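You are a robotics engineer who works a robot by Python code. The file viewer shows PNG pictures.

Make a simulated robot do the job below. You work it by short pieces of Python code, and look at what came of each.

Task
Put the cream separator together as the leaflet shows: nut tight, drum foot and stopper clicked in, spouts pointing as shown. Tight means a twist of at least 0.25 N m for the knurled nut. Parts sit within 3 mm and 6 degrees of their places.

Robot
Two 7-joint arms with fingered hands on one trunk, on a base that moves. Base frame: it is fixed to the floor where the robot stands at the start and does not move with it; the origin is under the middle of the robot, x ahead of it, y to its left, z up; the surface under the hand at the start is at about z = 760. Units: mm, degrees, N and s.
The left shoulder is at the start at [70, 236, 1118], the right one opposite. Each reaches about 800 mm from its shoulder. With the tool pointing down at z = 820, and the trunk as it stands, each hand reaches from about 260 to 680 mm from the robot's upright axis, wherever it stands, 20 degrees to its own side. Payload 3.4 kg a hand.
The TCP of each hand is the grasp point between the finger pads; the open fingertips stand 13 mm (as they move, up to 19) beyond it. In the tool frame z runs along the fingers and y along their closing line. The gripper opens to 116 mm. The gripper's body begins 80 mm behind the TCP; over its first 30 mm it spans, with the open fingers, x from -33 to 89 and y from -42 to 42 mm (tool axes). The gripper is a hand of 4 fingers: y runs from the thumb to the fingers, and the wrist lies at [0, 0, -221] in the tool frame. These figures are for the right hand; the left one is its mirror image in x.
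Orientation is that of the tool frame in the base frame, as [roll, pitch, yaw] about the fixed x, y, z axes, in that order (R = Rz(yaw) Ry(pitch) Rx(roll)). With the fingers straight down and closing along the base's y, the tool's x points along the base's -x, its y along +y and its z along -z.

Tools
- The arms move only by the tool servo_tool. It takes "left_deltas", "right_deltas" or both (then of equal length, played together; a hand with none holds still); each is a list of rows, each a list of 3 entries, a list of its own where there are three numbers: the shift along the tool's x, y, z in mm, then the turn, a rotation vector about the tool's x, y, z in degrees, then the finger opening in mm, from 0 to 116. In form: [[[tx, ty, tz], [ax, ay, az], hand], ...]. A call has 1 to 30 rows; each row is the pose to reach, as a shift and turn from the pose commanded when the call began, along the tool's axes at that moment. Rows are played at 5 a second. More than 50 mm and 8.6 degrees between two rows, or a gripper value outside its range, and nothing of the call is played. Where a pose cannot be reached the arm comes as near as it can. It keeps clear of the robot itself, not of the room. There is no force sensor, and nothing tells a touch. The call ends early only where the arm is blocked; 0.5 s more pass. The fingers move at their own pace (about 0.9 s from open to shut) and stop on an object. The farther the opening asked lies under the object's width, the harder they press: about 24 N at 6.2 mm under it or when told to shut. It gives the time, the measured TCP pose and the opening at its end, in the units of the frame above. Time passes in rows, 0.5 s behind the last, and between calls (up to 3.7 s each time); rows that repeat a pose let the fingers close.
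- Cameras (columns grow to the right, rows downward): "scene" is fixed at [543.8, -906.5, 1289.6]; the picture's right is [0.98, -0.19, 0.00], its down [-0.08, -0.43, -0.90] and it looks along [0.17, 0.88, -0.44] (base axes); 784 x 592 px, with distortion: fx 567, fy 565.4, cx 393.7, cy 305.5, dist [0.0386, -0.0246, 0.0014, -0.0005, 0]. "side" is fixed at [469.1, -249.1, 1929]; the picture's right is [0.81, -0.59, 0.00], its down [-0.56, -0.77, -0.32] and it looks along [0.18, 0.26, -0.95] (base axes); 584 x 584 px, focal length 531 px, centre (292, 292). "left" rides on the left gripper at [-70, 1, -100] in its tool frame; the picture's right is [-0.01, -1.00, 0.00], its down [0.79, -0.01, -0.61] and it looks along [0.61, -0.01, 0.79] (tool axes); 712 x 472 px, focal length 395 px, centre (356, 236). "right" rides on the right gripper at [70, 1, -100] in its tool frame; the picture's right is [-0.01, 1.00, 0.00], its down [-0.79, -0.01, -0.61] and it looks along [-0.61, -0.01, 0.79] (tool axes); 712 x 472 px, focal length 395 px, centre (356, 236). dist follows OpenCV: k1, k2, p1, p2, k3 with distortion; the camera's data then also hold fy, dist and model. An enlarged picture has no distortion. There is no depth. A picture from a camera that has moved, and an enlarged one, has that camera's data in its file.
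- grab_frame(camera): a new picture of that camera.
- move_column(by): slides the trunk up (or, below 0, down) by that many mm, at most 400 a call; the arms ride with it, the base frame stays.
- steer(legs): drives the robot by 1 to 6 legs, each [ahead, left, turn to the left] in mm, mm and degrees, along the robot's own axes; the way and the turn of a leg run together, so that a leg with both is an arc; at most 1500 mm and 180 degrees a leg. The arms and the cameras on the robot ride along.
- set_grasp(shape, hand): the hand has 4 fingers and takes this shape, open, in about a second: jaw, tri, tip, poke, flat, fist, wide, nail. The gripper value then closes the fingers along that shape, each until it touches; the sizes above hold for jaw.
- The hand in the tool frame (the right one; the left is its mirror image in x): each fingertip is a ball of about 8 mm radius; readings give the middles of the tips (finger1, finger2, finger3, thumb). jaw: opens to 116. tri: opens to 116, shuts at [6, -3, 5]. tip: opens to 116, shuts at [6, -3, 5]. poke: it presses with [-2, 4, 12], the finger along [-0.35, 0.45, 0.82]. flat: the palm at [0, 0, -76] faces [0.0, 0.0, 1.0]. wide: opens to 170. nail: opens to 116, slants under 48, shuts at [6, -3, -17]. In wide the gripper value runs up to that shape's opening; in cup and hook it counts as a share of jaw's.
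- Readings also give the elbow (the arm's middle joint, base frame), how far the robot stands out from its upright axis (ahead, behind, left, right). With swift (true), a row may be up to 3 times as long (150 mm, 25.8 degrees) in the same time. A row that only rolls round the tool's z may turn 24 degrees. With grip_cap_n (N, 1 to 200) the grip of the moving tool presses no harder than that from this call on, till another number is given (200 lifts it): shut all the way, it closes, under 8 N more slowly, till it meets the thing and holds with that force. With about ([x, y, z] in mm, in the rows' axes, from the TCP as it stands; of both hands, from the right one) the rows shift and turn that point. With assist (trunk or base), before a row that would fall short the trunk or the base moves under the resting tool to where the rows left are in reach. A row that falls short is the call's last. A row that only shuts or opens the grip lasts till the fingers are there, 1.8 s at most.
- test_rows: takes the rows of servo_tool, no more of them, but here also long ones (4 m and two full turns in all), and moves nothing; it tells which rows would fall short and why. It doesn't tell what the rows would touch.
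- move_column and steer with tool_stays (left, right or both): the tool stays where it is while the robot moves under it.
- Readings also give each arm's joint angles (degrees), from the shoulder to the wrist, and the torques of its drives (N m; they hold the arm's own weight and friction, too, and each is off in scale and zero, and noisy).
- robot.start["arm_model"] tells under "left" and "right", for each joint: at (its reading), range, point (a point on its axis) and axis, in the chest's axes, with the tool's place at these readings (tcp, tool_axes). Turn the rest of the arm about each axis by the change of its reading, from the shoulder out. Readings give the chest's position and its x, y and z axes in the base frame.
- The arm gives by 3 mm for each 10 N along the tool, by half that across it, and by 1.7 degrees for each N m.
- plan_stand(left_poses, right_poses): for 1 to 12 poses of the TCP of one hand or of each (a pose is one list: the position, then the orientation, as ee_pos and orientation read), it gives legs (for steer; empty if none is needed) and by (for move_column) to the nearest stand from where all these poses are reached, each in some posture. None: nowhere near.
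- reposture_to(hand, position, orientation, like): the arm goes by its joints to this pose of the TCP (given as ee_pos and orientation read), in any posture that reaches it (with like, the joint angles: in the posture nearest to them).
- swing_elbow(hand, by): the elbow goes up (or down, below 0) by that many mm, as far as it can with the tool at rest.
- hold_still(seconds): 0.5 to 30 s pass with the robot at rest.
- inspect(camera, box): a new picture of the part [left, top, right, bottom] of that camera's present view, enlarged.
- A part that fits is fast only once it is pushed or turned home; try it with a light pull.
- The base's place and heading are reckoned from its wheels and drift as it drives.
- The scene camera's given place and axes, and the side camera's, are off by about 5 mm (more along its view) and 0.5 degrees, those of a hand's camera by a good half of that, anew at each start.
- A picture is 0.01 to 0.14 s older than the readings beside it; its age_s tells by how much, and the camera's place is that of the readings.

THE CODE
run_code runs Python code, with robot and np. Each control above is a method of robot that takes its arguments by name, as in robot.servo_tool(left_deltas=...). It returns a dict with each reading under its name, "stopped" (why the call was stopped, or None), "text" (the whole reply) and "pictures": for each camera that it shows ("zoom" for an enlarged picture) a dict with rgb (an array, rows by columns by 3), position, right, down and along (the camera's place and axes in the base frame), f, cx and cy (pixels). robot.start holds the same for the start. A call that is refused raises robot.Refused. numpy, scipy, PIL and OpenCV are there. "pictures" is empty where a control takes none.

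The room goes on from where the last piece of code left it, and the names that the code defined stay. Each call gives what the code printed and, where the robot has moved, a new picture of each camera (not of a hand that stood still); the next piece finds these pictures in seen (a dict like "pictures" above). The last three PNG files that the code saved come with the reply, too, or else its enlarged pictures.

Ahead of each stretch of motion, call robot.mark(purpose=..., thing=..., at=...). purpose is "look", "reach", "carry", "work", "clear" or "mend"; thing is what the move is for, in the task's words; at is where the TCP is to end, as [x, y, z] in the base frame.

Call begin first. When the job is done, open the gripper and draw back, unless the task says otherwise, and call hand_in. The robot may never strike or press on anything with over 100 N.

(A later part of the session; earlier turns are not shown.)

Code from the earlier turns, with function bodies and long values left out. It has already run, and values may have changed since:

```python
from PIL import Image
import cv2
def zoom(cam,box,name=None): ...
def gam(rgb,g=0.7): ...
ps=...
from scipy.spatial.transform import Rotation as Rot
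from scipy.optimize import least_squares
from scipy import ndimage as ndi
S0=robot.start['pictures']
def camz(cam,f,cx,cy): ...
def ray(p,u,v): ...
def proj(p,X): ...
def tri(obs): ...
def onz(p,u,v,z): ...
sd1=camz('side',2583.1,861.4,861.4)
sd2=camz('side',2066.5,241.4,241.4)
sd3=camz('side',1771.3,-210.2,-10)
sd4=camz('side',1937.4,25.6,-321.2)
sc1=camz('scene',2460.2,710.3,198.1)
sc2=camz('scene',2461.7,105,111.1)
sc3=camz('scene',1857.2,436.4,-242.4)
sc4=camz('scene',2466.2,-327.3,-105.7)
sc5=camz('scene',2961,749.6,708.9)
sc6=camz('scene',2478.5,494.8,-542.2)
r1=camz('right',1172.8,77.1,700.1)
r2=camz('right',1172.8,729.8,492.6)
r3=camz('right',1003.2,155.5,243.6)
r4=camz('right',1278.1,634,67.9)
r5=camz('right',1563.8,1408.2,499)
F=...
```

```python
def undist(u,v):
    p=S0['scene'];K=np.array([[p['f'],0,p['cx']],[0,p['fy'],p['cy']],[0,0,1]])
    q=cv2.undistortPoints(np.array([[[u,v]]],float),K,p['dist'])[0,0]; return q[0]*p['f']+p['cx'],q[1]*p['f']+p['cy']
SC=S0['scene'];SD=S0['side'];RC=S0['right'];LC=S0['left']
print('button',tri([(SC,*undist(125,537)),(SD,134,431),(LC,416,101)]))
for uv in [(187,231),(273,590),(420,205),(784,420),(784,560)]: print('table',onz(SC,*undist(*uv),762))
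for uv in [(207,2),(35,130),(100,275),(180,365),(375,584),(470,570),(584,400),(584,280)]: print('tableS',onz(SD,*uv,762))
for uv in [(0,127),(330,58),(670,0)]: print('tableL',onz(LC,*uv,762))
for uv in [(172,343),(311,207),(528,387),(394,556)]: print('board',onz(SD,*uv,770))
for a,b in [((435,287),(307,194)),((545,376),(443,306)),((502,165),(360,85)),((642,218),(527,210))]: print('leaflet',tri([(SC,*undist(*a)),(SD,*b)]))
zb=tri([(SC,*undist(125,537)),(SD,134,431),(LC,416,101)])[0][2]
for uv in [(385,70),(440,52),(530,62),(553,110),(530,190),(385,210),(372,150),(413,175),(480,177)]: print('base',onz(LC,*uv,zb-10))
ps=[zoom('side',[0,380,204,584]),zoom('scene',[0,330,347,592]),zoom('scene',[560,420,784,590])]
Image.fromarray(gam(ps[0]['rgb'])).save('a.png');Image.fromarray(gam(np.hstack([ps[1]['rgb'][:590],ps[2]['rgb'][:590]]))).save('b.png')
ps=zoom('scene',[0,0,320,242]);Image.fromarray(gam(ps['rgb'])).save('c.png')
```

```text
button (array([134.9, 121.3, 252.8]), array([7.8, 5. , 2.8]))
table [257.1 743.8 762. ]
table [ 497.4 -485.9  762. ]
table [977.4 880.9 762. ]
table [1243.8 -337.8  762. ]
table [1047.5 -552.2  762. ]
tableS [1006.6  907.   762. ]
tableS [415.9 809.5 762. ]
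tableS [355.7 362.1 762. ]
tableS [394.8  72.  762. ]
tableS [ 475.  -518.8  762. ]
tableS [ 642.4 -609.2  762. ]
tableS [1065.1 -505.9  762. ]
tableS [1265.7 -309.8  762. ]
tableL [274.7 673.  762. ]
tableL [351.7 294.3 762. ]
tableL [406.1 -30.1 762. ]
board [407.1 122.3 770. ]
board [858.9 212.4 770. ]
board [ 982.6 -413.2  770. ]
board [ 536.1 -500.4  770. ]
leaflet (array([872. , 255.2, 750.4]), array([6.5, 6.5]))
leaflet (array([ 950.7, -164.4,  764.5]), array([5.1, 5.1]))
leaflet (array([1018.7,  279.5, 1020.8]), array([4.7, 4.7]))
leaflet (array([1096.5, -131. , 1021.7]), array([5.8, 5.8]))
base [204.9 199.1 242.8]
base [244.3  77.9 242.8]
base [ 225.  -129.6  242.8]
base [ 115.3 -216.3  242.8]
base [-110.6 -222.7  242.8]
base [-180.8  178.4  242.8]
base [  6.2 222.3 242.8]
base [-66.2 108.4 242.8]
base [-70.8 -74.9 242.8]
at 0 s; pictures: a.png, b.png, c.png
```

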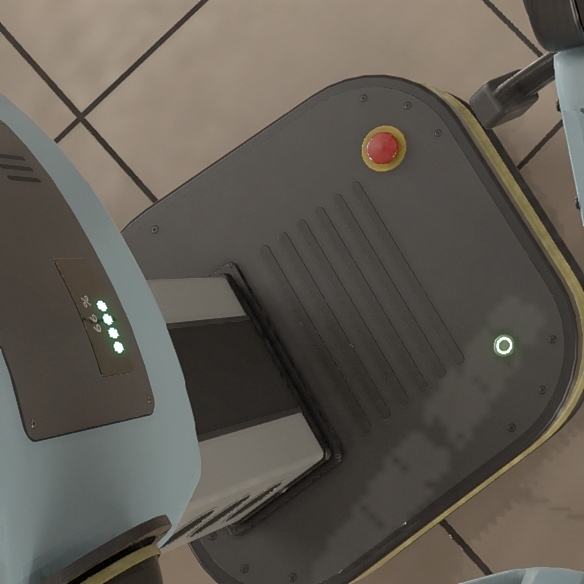

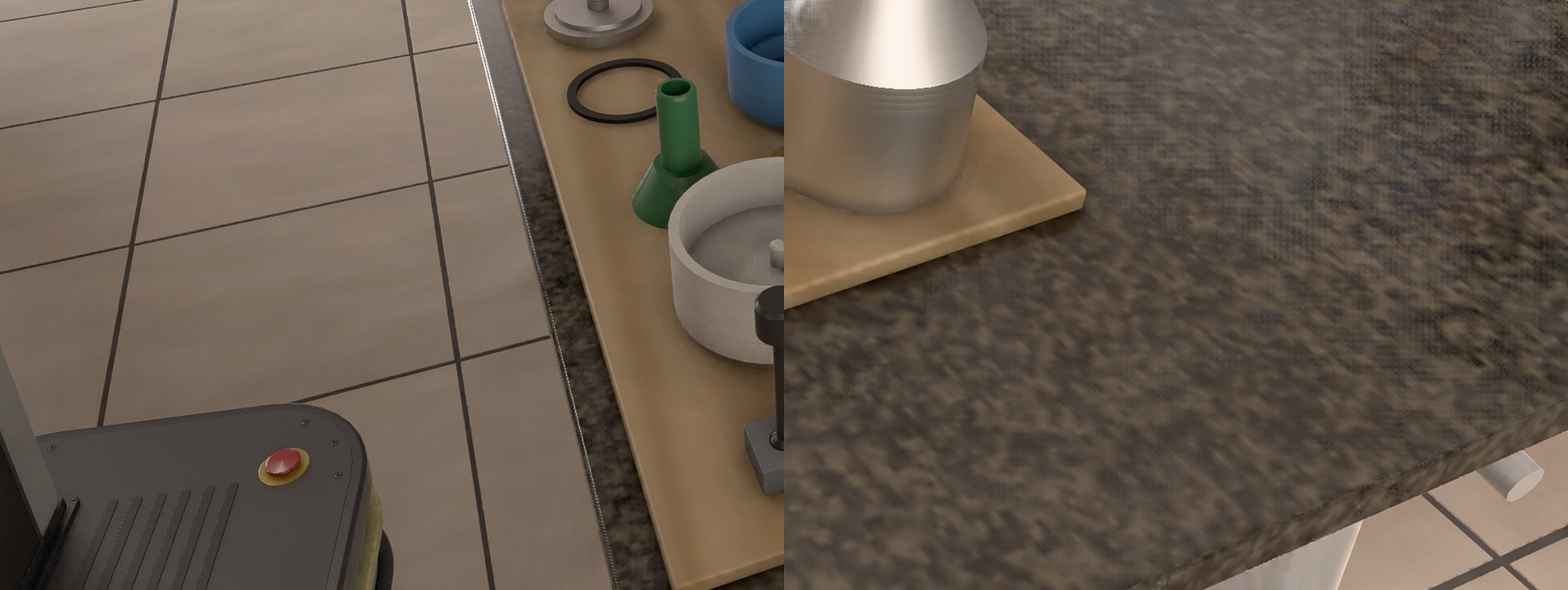

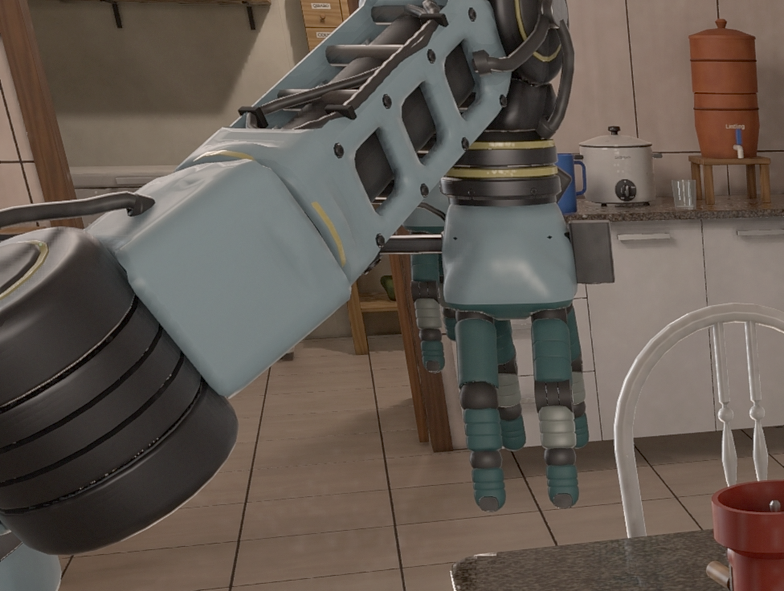

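```python
AM=robot.start['arm_model']
def fk(hand,q):
    m=AM[hand];R=np.eye(3);t=np.zeros(3);pts=[];axs=[]
    for i in range(7):
        a=np.array(m['axis'][i]);a=a/np.linalg.norm(a);p=np.array(m['point'][i])
        pts.append(R@p+t);axs.append(R@a)
        Ri=Rot.from_rotvec(a*np.radians(q[i]-m['at'][i])).as_matrix()
        t=R@(p-Ri@p)+t;R=R@Ri
    return R@np.array(m['tcp'])+t,R@np.array(m['tool_axes']).T,np.array(pts),np.array(axs)
def Rz(a): return Rot.from_euler('z',a,degrees=True).as_matrix()
def Rrpy(o): return Rot.from_euler('xyz',o,degrees=True).as_matrix()
def Rdown(yaw): return Rrpy([180,0,yaw])
def ik(hand,P,R,q0,stand,w=0.02,qref=None):
    x,y,h,zc=stand; Rc=Rz(h); Pc=Rc.T@(np.array(P,float)-[x,y,zc]); Rr=Rc.T@R
    lo,hi=np.array(AM[hand]['range']).T; qref=np.array(q0 if qref is None else qref,float)
    def f(q):
        p,Rq,_,_=fk(hand,q); return np.r_[p-Pc,300*Rot.from_matrix(Rr.T@Rq).as_rotvec(),w*(q-qref)]
    s=least_squares(f,np.clip(q0,lo+3.1,hi-3.1),bounds=(lo+3,hi-3),max_nfev=60)
    pts=fk(hand,s.x)[2]
    return s.x,np.linalg.norm(s.fun[:6]),Rc@pts[3]+[x,y,zc]
print(onz(SD,65,510,1150),onz(SD,50,450,1150),onz(SD,0,415,1200))
TG={'foot':(492,37,875),'ring':(511,-75,780),'green':(549,-210,850),'silver':(876,-180,795),'gold':(636,121,795),'red':(900,-268,795),'hood':(903,-367,825),'nut':(629,-201,785),'blue':(649,-96,810),'yel':(779,47,805),'chamber':(598,-316,810),'float':(659,-427,785),'bowl':(755,-247,835),'stopper':(587,-439,870),'H0':(624,445,905),'H1':(624,445,1060),'H2':(624,445,1240)}
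q0=np.array([40,20,-20,70,20,-60,0.])
for stand in [(230,60,45,1200),(230,60,45,1300)]:
    print(stand)
    for k,P in TG.items():
        q,e,el=ik('right',P,Rdown(180+stand[2]),q0,stand); print('%8s'%k,q,round(e,1),el)
```

```text
[ 187.  -112.1 1150. ] [ 207.1  -30.1 1150. ] [ 190.6   35.5 1200. ]
(230, 60, 45, 1200)
    foot [  -1.6   45.1  -37.7  141.    40.4 -112.   -29.6] 84.5 [ 585.4 -176.1  994.1]
    ring [-36.7  96.6 -43.3 141.   15.4 -45.   -5.9] 37.0 [ 655.4 -237.  1197.1]
   green [  13.4  134.5 -106.2  141.    16.9   -6.1  -28.1] 21.3 [ 562.5 -245.7 1365.6]
  silver [  22.5   95.7  -65.5   78.4  107.1  -49.9 -112.1] 0.0 [ 646.5 -247.  1205.6]
    gold [ 11.6  59.2 -41.8 124.3  49.8 -86.9 -39.9] 0.0 [ 641.3 -181.8 1051.1]
     red [  15.2   92.3  -63.6   57.8  122.8  -52.4 -135.2] 0.0 [ 650.2 -242.8 1189.3]
    hood [  -7.    66.1   36.2   29.8   54.1  -82.5 -157. ] 0.0 [ 634.7 -233.7 1102.7]
     nut [ -6.7 119.8 -79.3 128.8  16.8  -9.6 -11.3] 0.0 [ 635.3 -225.2 1310.3]
    blue [  7.1 116.2 -67.9 136.8  59.4 -31.7 -44.5] 0.0 [ 625.6 -243.2 1297.3]
     yel [  3.7  71.3 -23.8 106.6  65.9 -77.6 -66.2] 0.0 [ 648.5 -217.5 1103.2]
 chamber [  18.3  126.6 -113.4  119.2    7.2    5.3  -20.8] 0.0 [ 571.8 -266.1 1331.1]
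   float [  91.1  144.  -125.6   84.3   92.7  -55.2 -150.2] 0.0 [ 425.4 -333.6 1178.6]
    bowl [  52.6  122.7 -100.8  107.1   99.9  -44.2 -111.8] 0.0 [ 546.4 -305.8 1270.8]
 stopper [  48.5  144.  -124.5   99.1  133.5  -35.2 -169. ] 9.9 [ 454.4 -305.1 1324.8]
      H0 [  58.6   -7.   -42.8   53.6   33.3 -103.6  -50.8] 0.0 [ 578.1  147.4 1078.5]
      H1 [  82.3   -2.6  -55.4   53.    61.2 -112.   -42.5] 0.0 [ 611.7  157.6 1180.5]
      H2 [ 120.3  -16.7 -105.7   11.9  120.3 -112.   -59.2] 13.6 [ 528.3  171.8 1322.1]
(230, 60, 45, 1300)
    foot [-18.   58.8 -43.8 141.   22.9 -84.4 -26.4] 16.6 [ 582.5 -238.9 1142.8]
    ring [-13.8  79.  -68.2 127.8  10.2 -49.1 -10.8] 0.0 [ 625.3 -252.2 1221.6]
   green [ -1.  108.9 -96.  131.  -16.9 -23.   13.7] 0.0 [ 632.9 -251.2 1361.6]
  silver [ -12.1   62.4   -5.2   59.4   73.8  -61.6 -118.2] 0.1 [ 616.2 -229.8 1168. ]
    gold [  9.2  51.1 -49.1 107.8  40.4 -74.8 -44.4] 0.0 [ 620.4 -166.3 1117.1]
     red [   7.7   54.9    8.7   26.    58.3  -66.5 -147.5] 0.1 [ 639.4 -185.3 1151.5]
    hood [   9.2   63.4   -0.9   11.4   75.   -63.8 -162.9] 22.6 [ 651.8 -198.8 1183.5]
     nut [-11.3  97.6 -74.3 111.2  17.8 -14.4 -15.3] 0.0 [ 645.7 -247.9 1307.2]
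    blue [ -2.8  94.9 -64.6 119.9  45.  -33.  -37.7] 0.0 [ 647.7 -245.8 1296.9]
     yel [  5.5  58.4 -31.6  91.2  55.6 -69.6 -71.8] 0.0 [ 632.1 -191.2 1147.2]
 chamber [-13.6 101.5 -91.4 103.9  98.9  15.  -99.5] 0.1 [ 642.2 -249.9 1325.8]
   float [-31.4  87.3 -78.2  65.6  43.4  29.  -40.2] 0.0 [ 625.6 -263.9 1261.9]
    bowl [  34.4  103.8 -101.4   93.9  108.8  -24.8 -113.5] 0.1 [ 618.8 -271.3 1328.1]
 stopper [  41.5  115.8 -142.7   88.1   20.5   22.3  -39.5] 0.0 [ 563.7 -300.3 1362. ]
      H0 [ 53.4 -11.3 -41.3  38.8  26.3 -88.4 -56.1] 0.0 [ 553.3  150.4 1160.4]
      H1 [  63.5   -6.9  -41.5   56.1   36.  -109.9  -49.3] 0.0 [ 585.4  153.8 1199.7]
      H2 [  98.7   -4.4  -66.    41.7   78.1 -112.   -44.3] 0.0 [ 599.5  161.1 1353.1]
at 0 s; pictures: none, as the robot has not moved
```

```python
CORR={'scene':np.zeros(6),'side':np.zeros(6),'right':np.zeros(6),'left':np.zeros(6)}
def corr(p,cam=None,c=None):
    cam=cam or p['cam']; c=CORR[cam] if c is None else c
    R=np.array([p['right'],p['down'],p['along']],float).T
    U,_,Vt=np.linalg.svd(R);R=U@Vt
    R2=R@Rot.from_rotvec(np.radians(c[3:])).as_matrix()
    q=dict(p);q.update(position=np.array(p['position'],float)+R@c[:3],right=R2[:,0],down=R2[:,1],along=R2[:,2]);return q
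for n,l in (('side',[sd1,sd2,sd3,sd4]),('scene',[sc1,sc2,sc3,sc4,sc5,sc6]),('right',[r1,r2,r3,r4,r5])):
    for p in l:p['cam']=n
keys=[k for k in F if k not in('bowl','chamber','blue','yel','hrim','ring','footc')]
X0=np.array([tri(F[k])[0] for k in keys])
def f(x):
    C={'scene':x[:6],'side':x[6:12],'right':x[12:18]};X=x[18:].reshape(-1,3);r=[]
    for k,P in zip(keys,X):
        for p,u,v in F[k]: r+=list((proj(corr(p,c=C[p['cam']]),P)-[u,v])/1.5)
    sg=np.array([5,5,8,.5,.5,.5])
    return np.r_[r,x[:6]/sg,x[6:12]/sg,x[12:18]/(sg*.55)]
s=least_squares(f,np.r_[np.zeros(18),X0.ravel()],loss='soft_l1')
np.set_printoptions(precision=2)
CORR['scene'],CORR['side'],CORR['right']=s.x[:6],s.x[6:12],s.x[12:18];print(CORR,s.cost)
for k,o in F.items(): print(k,*tri([(corr(p),u,v) for p,u,v in o]))
def zoom(cam,box):
    p=robot.inspect(camera=cam,box=[int(round(b)) for b in box])['pictures']['zoom'];p=dict(p);p['cam']=cam;return p
def fullcam(cam):
    p=dict(robot.grab_frame(camera=cam)['pictures'][cam]);p['cam']=cam;return p
def zoomat(cam,P,size,base=None):
    # size in mm (half height)
    b=base or fullcam(cam);c=corr(b);uv=proj(c,P);d=(np.array(P)-c['position'])@c['along'];H,W=b['rgb'].shape[:2]
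    hh=max(size*b['f']/d,H/12);hw=hh*W/H
    if cam=='scene':
        K=np.array([[b['f'],0,b['cx']],[0,b['fy'],b['cy']],[0,0,1]])
        uv=cv2.projectPoints(np.array([[(uv[0]-b['cx'])/b['f'],(uv[1]-b['cy'])/b['f'],1.]]),np.zeros(3),np.zeros(3),K,b['dist'])[0][0,0]
    hh=min(hh,H/2);hw=min(hw,W/2)
    u=np.clip(uv[0],hw,W-hw);v=np.clip(uv[1],hh,H-hh)
    return zoom(cam,[u-hw,v-hh,u+hw,v+hh])
def circ(x,y,z,r,n=120,a0=0,a1=360):
    a=np.radians(np.linspace(a0,a1,n,endpoint=False));return np.c_[x+r*np.cos(a),y+r*np.sin(a),np.full(n,z)]
def overlay(p,cs=(),pts=None,sc=1,g=0.7,n=60):
    im=gam(p['rgb'],g).copy()
    if sc!=1: im=cv2.resize(im,None,fx=sc,fy=sc,interpolation=cv2.INTER_CUBIC)
    c=corr(p)
    for cc in cs:
        for u,v in proj(c,circ(*cc,n=n)): cv2.circle(im,(int(u*sc),int(v*sc)),1,(0,255,0),-1)
    if pts is not None:
        for u,v in pts: cv2.circle(im,(int(u*sc),int(v*sc)),1,(255,0,255),-1)
    return im
def save(name,ims):
    if not isinstance(ims,(list,tuple)): ims=[ims]
    h=max(i.shape[0] for i in ims)
    Image.fromarray(np.hstack([np.pad(i,((0,h-i.shape[0]),(0,0),(0,0))) for i in ims])).save(name)
def prof(p,xy,u,v):
    # radius and height of a silhouette pixel of a body of revolution
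    o,d=ray(corr(p),u,v);t=((np.array(xy)-o[:2])@d[:2])/(d[:2]@d[:2]);X=o+t*d;return round(np.linalg.norm(X[:2]-xy),1),round(X[2],1)
def near(p,xy,r,u,v,far=False):
    o,d=ray(corr(p),u,v);a=d[:2]@d[:2];b=(o[:2]-xy)@d[:2];c=(o[:2]-xy)@(o[:2]-xy)-r*r;D=np.sqrt(max(b*b-a*c,0));t=(-b+(D if far else -D))/a;return round((o+t*d)[2],1)
B={k:fullcam(k) for k in('scene','side','right')}
zs=[zoomat('scene',P,10,B['scene']) for P in [(492,37,835),(624,445,880),(636,121,795),(876,-180,800),(549,-210,815),(511,-75,775)]]
save('a.png',[gam(z['rgb']) for z in zs[:2]]);save('b.png',[gam(z['rgb']) for z in zs[2:4]]);save('c.png',[gam(z['rgb']) for z in zs[4:]])
```

```text
{'scene': array([ 1.01, -0.51, -4.78,  0.15,  0.39, -0.18]), 'side': array([ 0.9 , -0.54,  7.82, -0.19,  0.03,  0.24]), 'right': array([ 0.28, -0.39, -1.56, -0.01,  0.11, -0.04]), 'left': array([0., 0., 0., 0., 0., 0.])} 5.712792341792639
pin [628.48 433.59 909.04] [0.23 0.23]
hrim [628.93 433.99 912.73] [0.01 0.01]
bL [518.77 480.97 779.08] [0.14 0.14]
bF [585.   320.7  778.93] [0.3 0.3]
bR [737.88 381.37 778.57] [0.07 0.07]
spindle [496.09  39.86 896.06] [0.04 0.04]
footc [495.71  41.11 785.22] [0.48 0.48]
ring [514.72 -72.47 773.84] [1.05 1.05]
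green [ 550.98 -209.96  857.9 ] [0.33 0.08 0.4 ]
gold [638.49 119.74 815.75] [1.21 1.06 0.19]
nut [ 628.11 -201.71  784.98] [0.42 0.42]
blue [651.12 -96.03 825.59] [1.83 2.58 2.01]
yel [781.24  46.43 818.2 ] [2.02 2.02 2.61]
silver [ 878.21 -181.    823.13] [0.66 0.91 0.37]
red [ 901.73 -271.25  807.19] [0.65 0.65]
hood [ 904.36 -369.69  868.18] [0.11 0.11]
bowl [ 757.16 -249.46  854.49] [0.26 0.26]
chamber [ 600.64 -316.88  826.17] [0.25 0.25]
chpin [ 601.2  -316.53  810.94] [0.06 0.06 0.06]
float [ 661.03 -427.76  790.59] [0.06 0.06]
stopper [ 589.08 -438.81  876.5 ] [0.03 0.03]
stopbase [ 588.9  -439.8   788.99] [0.16 0.22 0.12]
at 0 s; pictures: a.png, b.png, c.png
```

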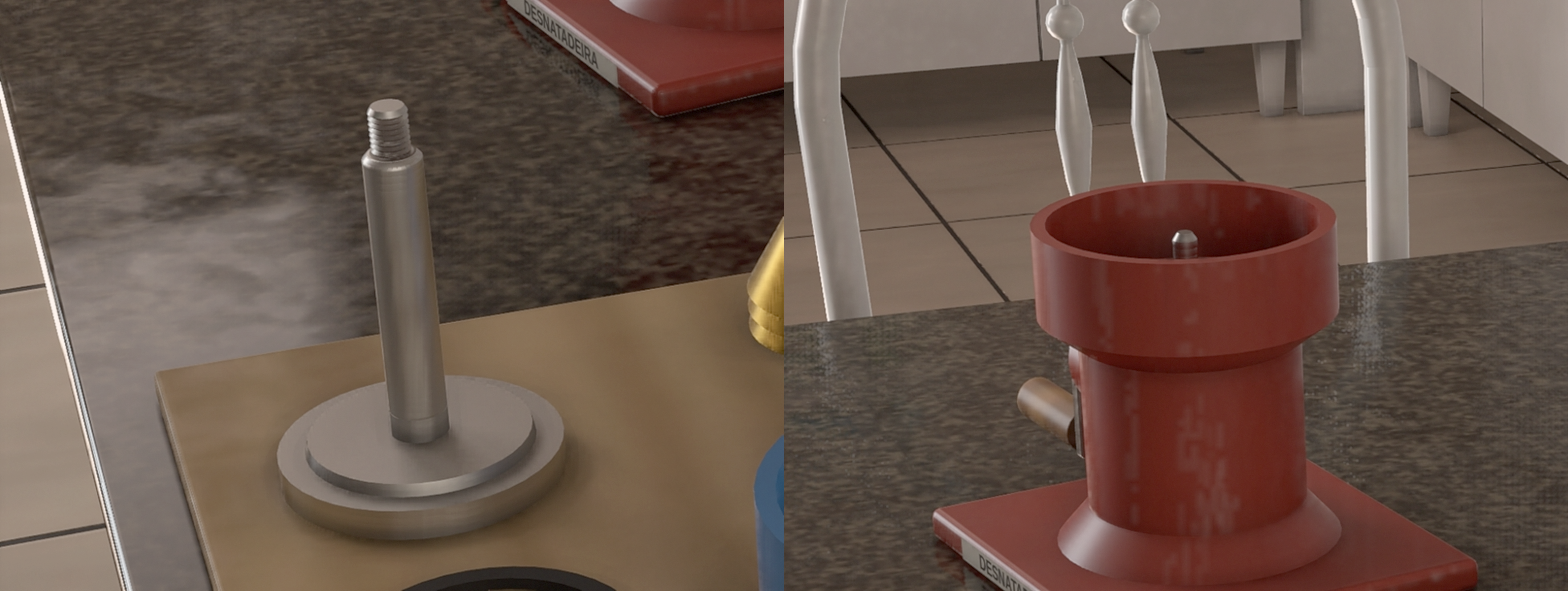

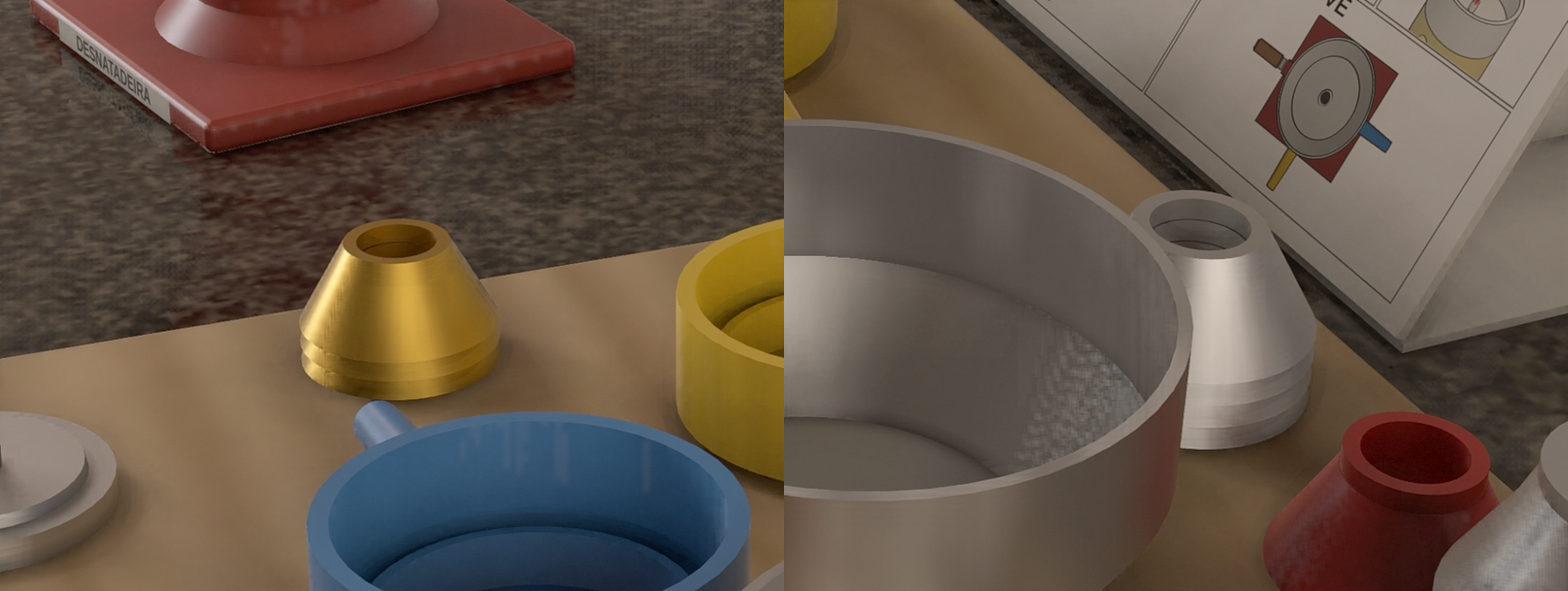

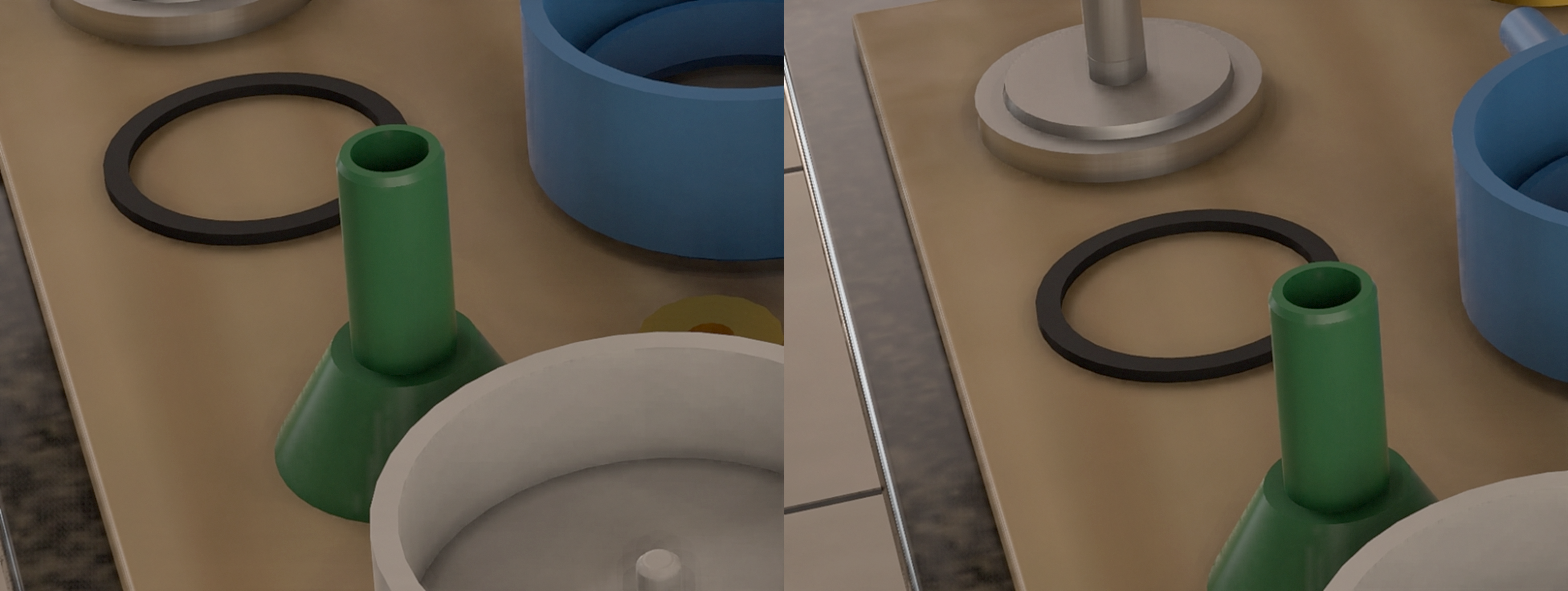

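```python
z0,z1,z2,z3,z4,z5=zs
xy=np.array([496.1,39.9])
print('foot',[prof(z0,xy,*a) for a in [(277,455),(565,428),(308,440),(533,425),(372,250),(430,250),(368,125),(408,125),(388,105),(393,155)]])
print(' near',near(z0,xy,39.5,415,510),near(z0,xy,39.5,418,538),near(z0,xy,31,418,484),near(z0,xy,31.5,420,496))
xy=np.array([628.5,433.6])
print('hous',[prof(z1,xy,*a) for a in [(246,225),(552,218),(261,223),(537,219),(388,250),(414,250),(400,232)]],near(z1,xy,55,402,266),near(z1,xy,55,405,356))
xy=np.array([638.5,119.7])
print('gold',[prof(z2,xy,*a) for a in [(342,243),(450,240),(356,243),(436,240),(300,325),(500,322),(301,363),(499,358)]],[near(z2,xy,29.5,400,v) for v in (362,381,399)])
xy=np.array([551,-210.])
print('green',[prof(z4,xy,*a) for a in [(336,165),(445,160),(351,150),(428,147),(349,340),(456,335),(329,347),(480,340),(275,462)]])
xy=np.array([901.7,-271.3])
print('red',[prof(sc4,xy,*a) for a in [(279,281),(387,285),(292,281),(374,285),(279,298),(222,352)]])
xy=np.array([904.4,-369.7])
print('hood',[prof(sc4,xy,*a) for a in [(423,293),(593,310),(474,298),(542,303),(423,305),(345,390),(634,430),(326,520)]])
xy=np.array([661,-427.8])
print('float',[prof(sc6,xy,*a) for a in [(455,335),(668,330),(540,328),(587,328),(458,385)]])
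xy=np.array([589,-439])
print('stopper',[prof(sc6,xy,*a) for a in [(243,155),(340,152),(245,200),(341,196),(282,300),(312,300),(272,408),(329,406)]])
xy=np.array([601,-316.7])
print('chamber',[prof(sc3,xy,*a) for a in [(124,162),(436,155),(139,162),(421,155),(131,270),(435,260),(270,200),(294,200),(282,188),(282,218)]])
xy=np.array([757,-249.5])
print('bowl',[prof(sc2,xy,*a) for a in [(85,385),(601,400),(96,385),(589,400),(86,490)]],[prof(sc3,xy,*a) for a in [(421,40),(490,160)]])
xy=np.array([651,-96.])
print('blue',[prof(sc1,xy,*a) for a in [(405,360),(727,348),(420,360),(712,348),(412,470)]],near(sc1,xy,55,575,431),near(sc1,xy,55,578,548))
xy=np.array([781,46.4])
print('yel',[prof(sc2,xy,*a) for a in [(68,100),(346,97),(82,100),(332,97),(70,175)]],near(sc2,xy,55,205,154),near(sc2,xy,55,205,244))
```

```text
foot [(np.float64(43.5), np.float64(784.8)), (np.float64(44.2), np.float64(783.2)), (np.float64(33.8), np.float64(788.4)), (np.float64(34.4), np.float64(785.0)), (np.float64(8.6), np.float64(849.9)), (np.float64(8.4), np.float64(848.1)), (np.float64(5.8), np.float64(890.8)), (np.float64(5.7), np.float64(889.6)), (np.float64(0.5), np.float64(896.6)), (np.float64(0.5), np.float64(880.4))]
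 near 780.9 771.2 785.1 781.1
hous [(np.float64(61.0), np.float64(914.8)), (np.float64(61.6), np.float64(913.8)), (np.float64(55.0), np.float64(915.3)), (np.float64(55.5), np.float64(913.5)), (np.float64(5.1), np.float64(901.9)), (np.float64(5.4), np.float64(901.5)), (np.float64(0.1), np.float64(909.2))] 911.2 874.7
gold [(np.float64(18.8), np.float64(815.9)), (np.float64(17.3), np.float64(815.4)), (np.float64(14.1), np.float64(815.6)), (np.float64(12.6), np.float64(815.6)), (np.float64(34.2), np.float64(786.3)), (np.float64(33.3), np.float64(784.4)), (np.float64(34.6), np.float64(772.0)), (np.float64(32.7), np.float64(770.7))] [np.float64(785.1), np.float64(778.0), np.float64(771.3)]
green [(np.float64(12.9), np.float64(854.4)), (np.float64(12.8), np.float64(853.0)), (np.float64(9.1), np.float64(858.1)), (np.float64(9.0), np.float64(857.0)), (np.float64(13.4), np.float64(803.9)), (np.float64(12.6), np.float64(802.2)), (np.float64(18.3), np.float64(802.6)), (np.float64(18.3), np.float64(800.1)), (np.float64(33.9), np.float64(770.8))]
red [(np.float64(17.1), np.float64(804.7)), (np.float64(18.0), np.float64(810.9)), (np.float64(12.8), np.float64(805.6)), (np.float64(13.9), np.float64(809.9)), (np.float64(16.3), np.float64(797.8)), (np.float64(32.9), np.float64(772.1))]
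hood [(np.float64(24.0), np.float64(865.0)), (np.float64(23.1), np.float64(871.9)), (np.float64(9.6), np.float64(866.7)), (np.float64(9.2), np.float64(870.1)), (np.float64(23.4), np.float64(860.8)), (np.float64(41.8), np.float64(825.4)), (np.float64(40.7), np.float64(835.2)), (np.float64(41.4), np.float64(774.8))]
float [(np.float64(28.9), np.float64(788.6)), (np.float64(28.2), np.float64(793.1)), (np.float64(6.0), np.float64(790.6)), (np.float64(6.6), np.float64(791.2)), (np.float64(28.1), np.float64(770.2))]
stopper [(np.float64(11.8), np.float64(873.7)), (np.float64(11.9), np.float64(872.7)), (np.float64(11.9), np.float64(859.4)), (np.float64(11.8), np.float64(858.7)), (np.float64(3.8), np.float64(825.5)), (np.float64(3.7), np.float64(824.8)), (np.float64(7.6), np.float64(788.6)), (np.float64(7.2), np.float64(787.8))]
chamber [(np.float64(60.9), np.float64(833.4)), (np.float64(61.9), np.float64(828.1)), (np.float64(55.2), np.float64(832.1)), (np.float64(55.9), np.float64(827.6)), (np.float64(61.8), np.float64(779.5)), (np.float64(61.8), np.float64(774.7)), (np.float64(4.7), np.float64(805.5)), (np.float64(4.9), np.float64(804.7)), (np.float64(0.2), np.float64(811.1)), (np.float64(0.2), np.float64(795.9))]
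bowl [(np.float64(84.7), np.float64(856.4)), (np.float64(83.5), np.float64(863.7)), (np.float64(81.1), np.float64(856.1)), (np.float64(79.7), np.float64(862.9)), (np.float64(84.3), np.float64(814.8))] [(np.float64(84.8), np.float64(816.7)), (np.float64(52.7), np.float64(748.3))]
blue [(np.float64(60.5), np.float64(828.4)), (np.float64(62.2), np.float64(830.0)), (np.float64(54.9), np.float64(827.7)), (np.float64(56.4), np.float64(829.7)), (np.float64(60.2), np.float64(779.3))] 825.5 774.8
yel [(np.float64(60.5), np.float64(818.8)), (np.float64(62.5), np.float64(823.8)), (np.float64(54.3), np.float64(818.6)), (np.float64(56.4), np.float64(823.3)), (np.float64(59.6), np.float64(781.3))] 819.7 776.2
at 0 s; pictures: none, as the robot has not moved
```

```python
def snap(p,cc,w=6,n=90,a0=0,a1=360,thr=3,sig=1.0,axis=None,mask=None):
    c=corr(p);im=p.get('_f')
    if im is None: im=p['_f']=ndi.gaussian_filter(gam(p['rgb'],0.6).astype(np.float32),(sig,sig,0))
    H,W=im.shape[:2]
    U=proj(c,circ(*cc,n=n,a0=a0,a1=a1));T=proj(c,circ(*cc,n=n,a0=a0+.5,a1=a1+.5))-U;T/=np.linalg.norm(T,axis=1)[:,None];N=np.c_[T[:,1],-T[:,0]]
    s=np.arange(-w-1,w+1.01,.25);out=[]
    for u,t,nn in zip(U,T,N):
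        if not(w+3<u[0]<W-w-3 and w+3<u[1]<H-w-3): continue
        if mask is not None and mask[int(u[1]),int(u[0])]: continue
        pr=0
        for k in(-2,0,2):
            P=u+k*t+s[:,None]*nn-0.5
            pr=pr+np.stack([ndi.map_coordinates(im[...,ch],[P[:,1],P[:,0]],order=1) for ch in range(3)],-1)/3
        g=np.linalg.norm(pr[4:]-pr[:-4],axis=1);ss=s[2:-2]
        i=np.argmax(g*(1-0.3*(ss/w)**2))
        if g[i]<thr or i<2 or i>len(g)-3: continue
        j=slice(max(i-3,0),i+4);ww=np.maximum(g[j]-0.7*g[i],0);out.append(u+nn*(ww@ss[j])/ww.sum())
    return np.array(out).reshape(-1,2)
def cres(c,pts,cc):
    x,y,z,r=cc
    def rho(P):
        d=np.outer((P[:,0]-c['cx'])/c['f'],c['right'])+np.outer((P[:,1]-c['cy'])/c['f'],c['down'])+c['along']
        X=c['position']+d*((z-c['position'][2])/d[:,2])[:,None];return np.hypot(X[:,0]-x,X[:,1]-y)
    r0=rho(pts);g=np.hypot(rho(pts+[.01,0])-r0,rho(pts+[0,.01])-r0)/.01
    return (r0-r)/g
POS={'foot':[496.1,39.9],'ring':[514.7,-72.5],'green':[551,-210],'gold':[638.5,119.7],'silver':[878.2,-181],'red':[901.7,-271.3],'hood':[904.4,-369.7],'nut':[628.1,-201.7],'blue':[651.1,-96],'yel':[781.2,46.4],'chamber':[600.8,-316.7],'float':[661,-427.8],'bowl':[757.2,-249.5],'stopper':[589,-439],'hous':[628.6,433.7]}
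CIR={'foot.fl':[781,43.5],'foot.boss':[785,33.6],'foot.top':[896,4.8],'ring.o':[774,41],'ring.i':[774,34.7],'green.i':[858,9.1],'green.b':[771,33.5],'gold.i':[815.7,13.4],'gold.o':[815.7,18],'silver.i':[823,13.4],'silver.o':[823,18],'red.i':[807.2,13.4],'red.o':[807.2,17.5],'hood.i':[868.2,9.4],'hood.o':[868.2,23.5],'nut.o':[785,18],'nut.i':[785,6],'blue.i':[826,55.4],'blue.o':[826,61.3],'yel.i':[819,55.4],'yel.o':[819,61.3],'chamber.i':[827,55.4],'chamber.o':[827,61.3],'float.i':[791,6.3],'bowl.i':[855,80.4],'bowl.o':[855,84],'hous.i':[912.7,55.3],'hous.o':[912.7,61.3]}
def cc_(n): return (*POS[n.split('.')[0]],*CIR[n])
VIS={'scene':['foot','ring','green','gold','silver','red','hood','blue','yel','chamber','float','bowl','hous'],'side':['green','gold','silver','red','hood','nut','blue','yel','chamber','float','bowl','hous'],'right':['foot','ring','green','gold','nut','blue','yel','bowl']}
PIC={}
for cam,l in VIS.items():
    for part in l:
        ns=[n for n in CIR if n.startswith(part+'.')]
        z=np.mean([CIR[n][0] for n in ns]);r=max(CIR[n][1] for n in ns)
        PIC[cam,part]=zoomat(cam,(*POS[part],z),r*1.25+(35 if part in('foot','green') else 5),B[cam])
def sheet(keys,sc=.5,pts=None):
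    return [cv2.resize(overlay(PIC[k],[cc_(n) for n in CIR if n.startswith(k[1]+'.')],n=36),None,fx=sc,fy=sc,interpolation=cv2.INTER_AREA) for k in keys]
def grid(name,ims,nc):
    h=max(i.shape[0] for i in ims);w=max(i.shape[1] for i in ims);ims=[np.pad(i,((0,h-i.shape[0]),(0,w-i.shape[1]),(0,0))) for i in ims]
    while len(ims)%nc: ims.append(np.zeros_like(ims[0]))
    Image.fromarray(np.vstack([np.hstack(ims[i:i+nc]) for i in range(0,len(ims),nc)])).save(name)
grid('a.png',sheet([k for k in PIC if k[0]=='right'],.75),3);grid('b.png',sheet([k for k in PIC if k[0]=='side'],.65),4);grid('c.png',sheet([k for k in PIC if k[0]=='scene'],.5),4)
```

```text
at 0 s; pictures: a.png, b.png, c.png
```

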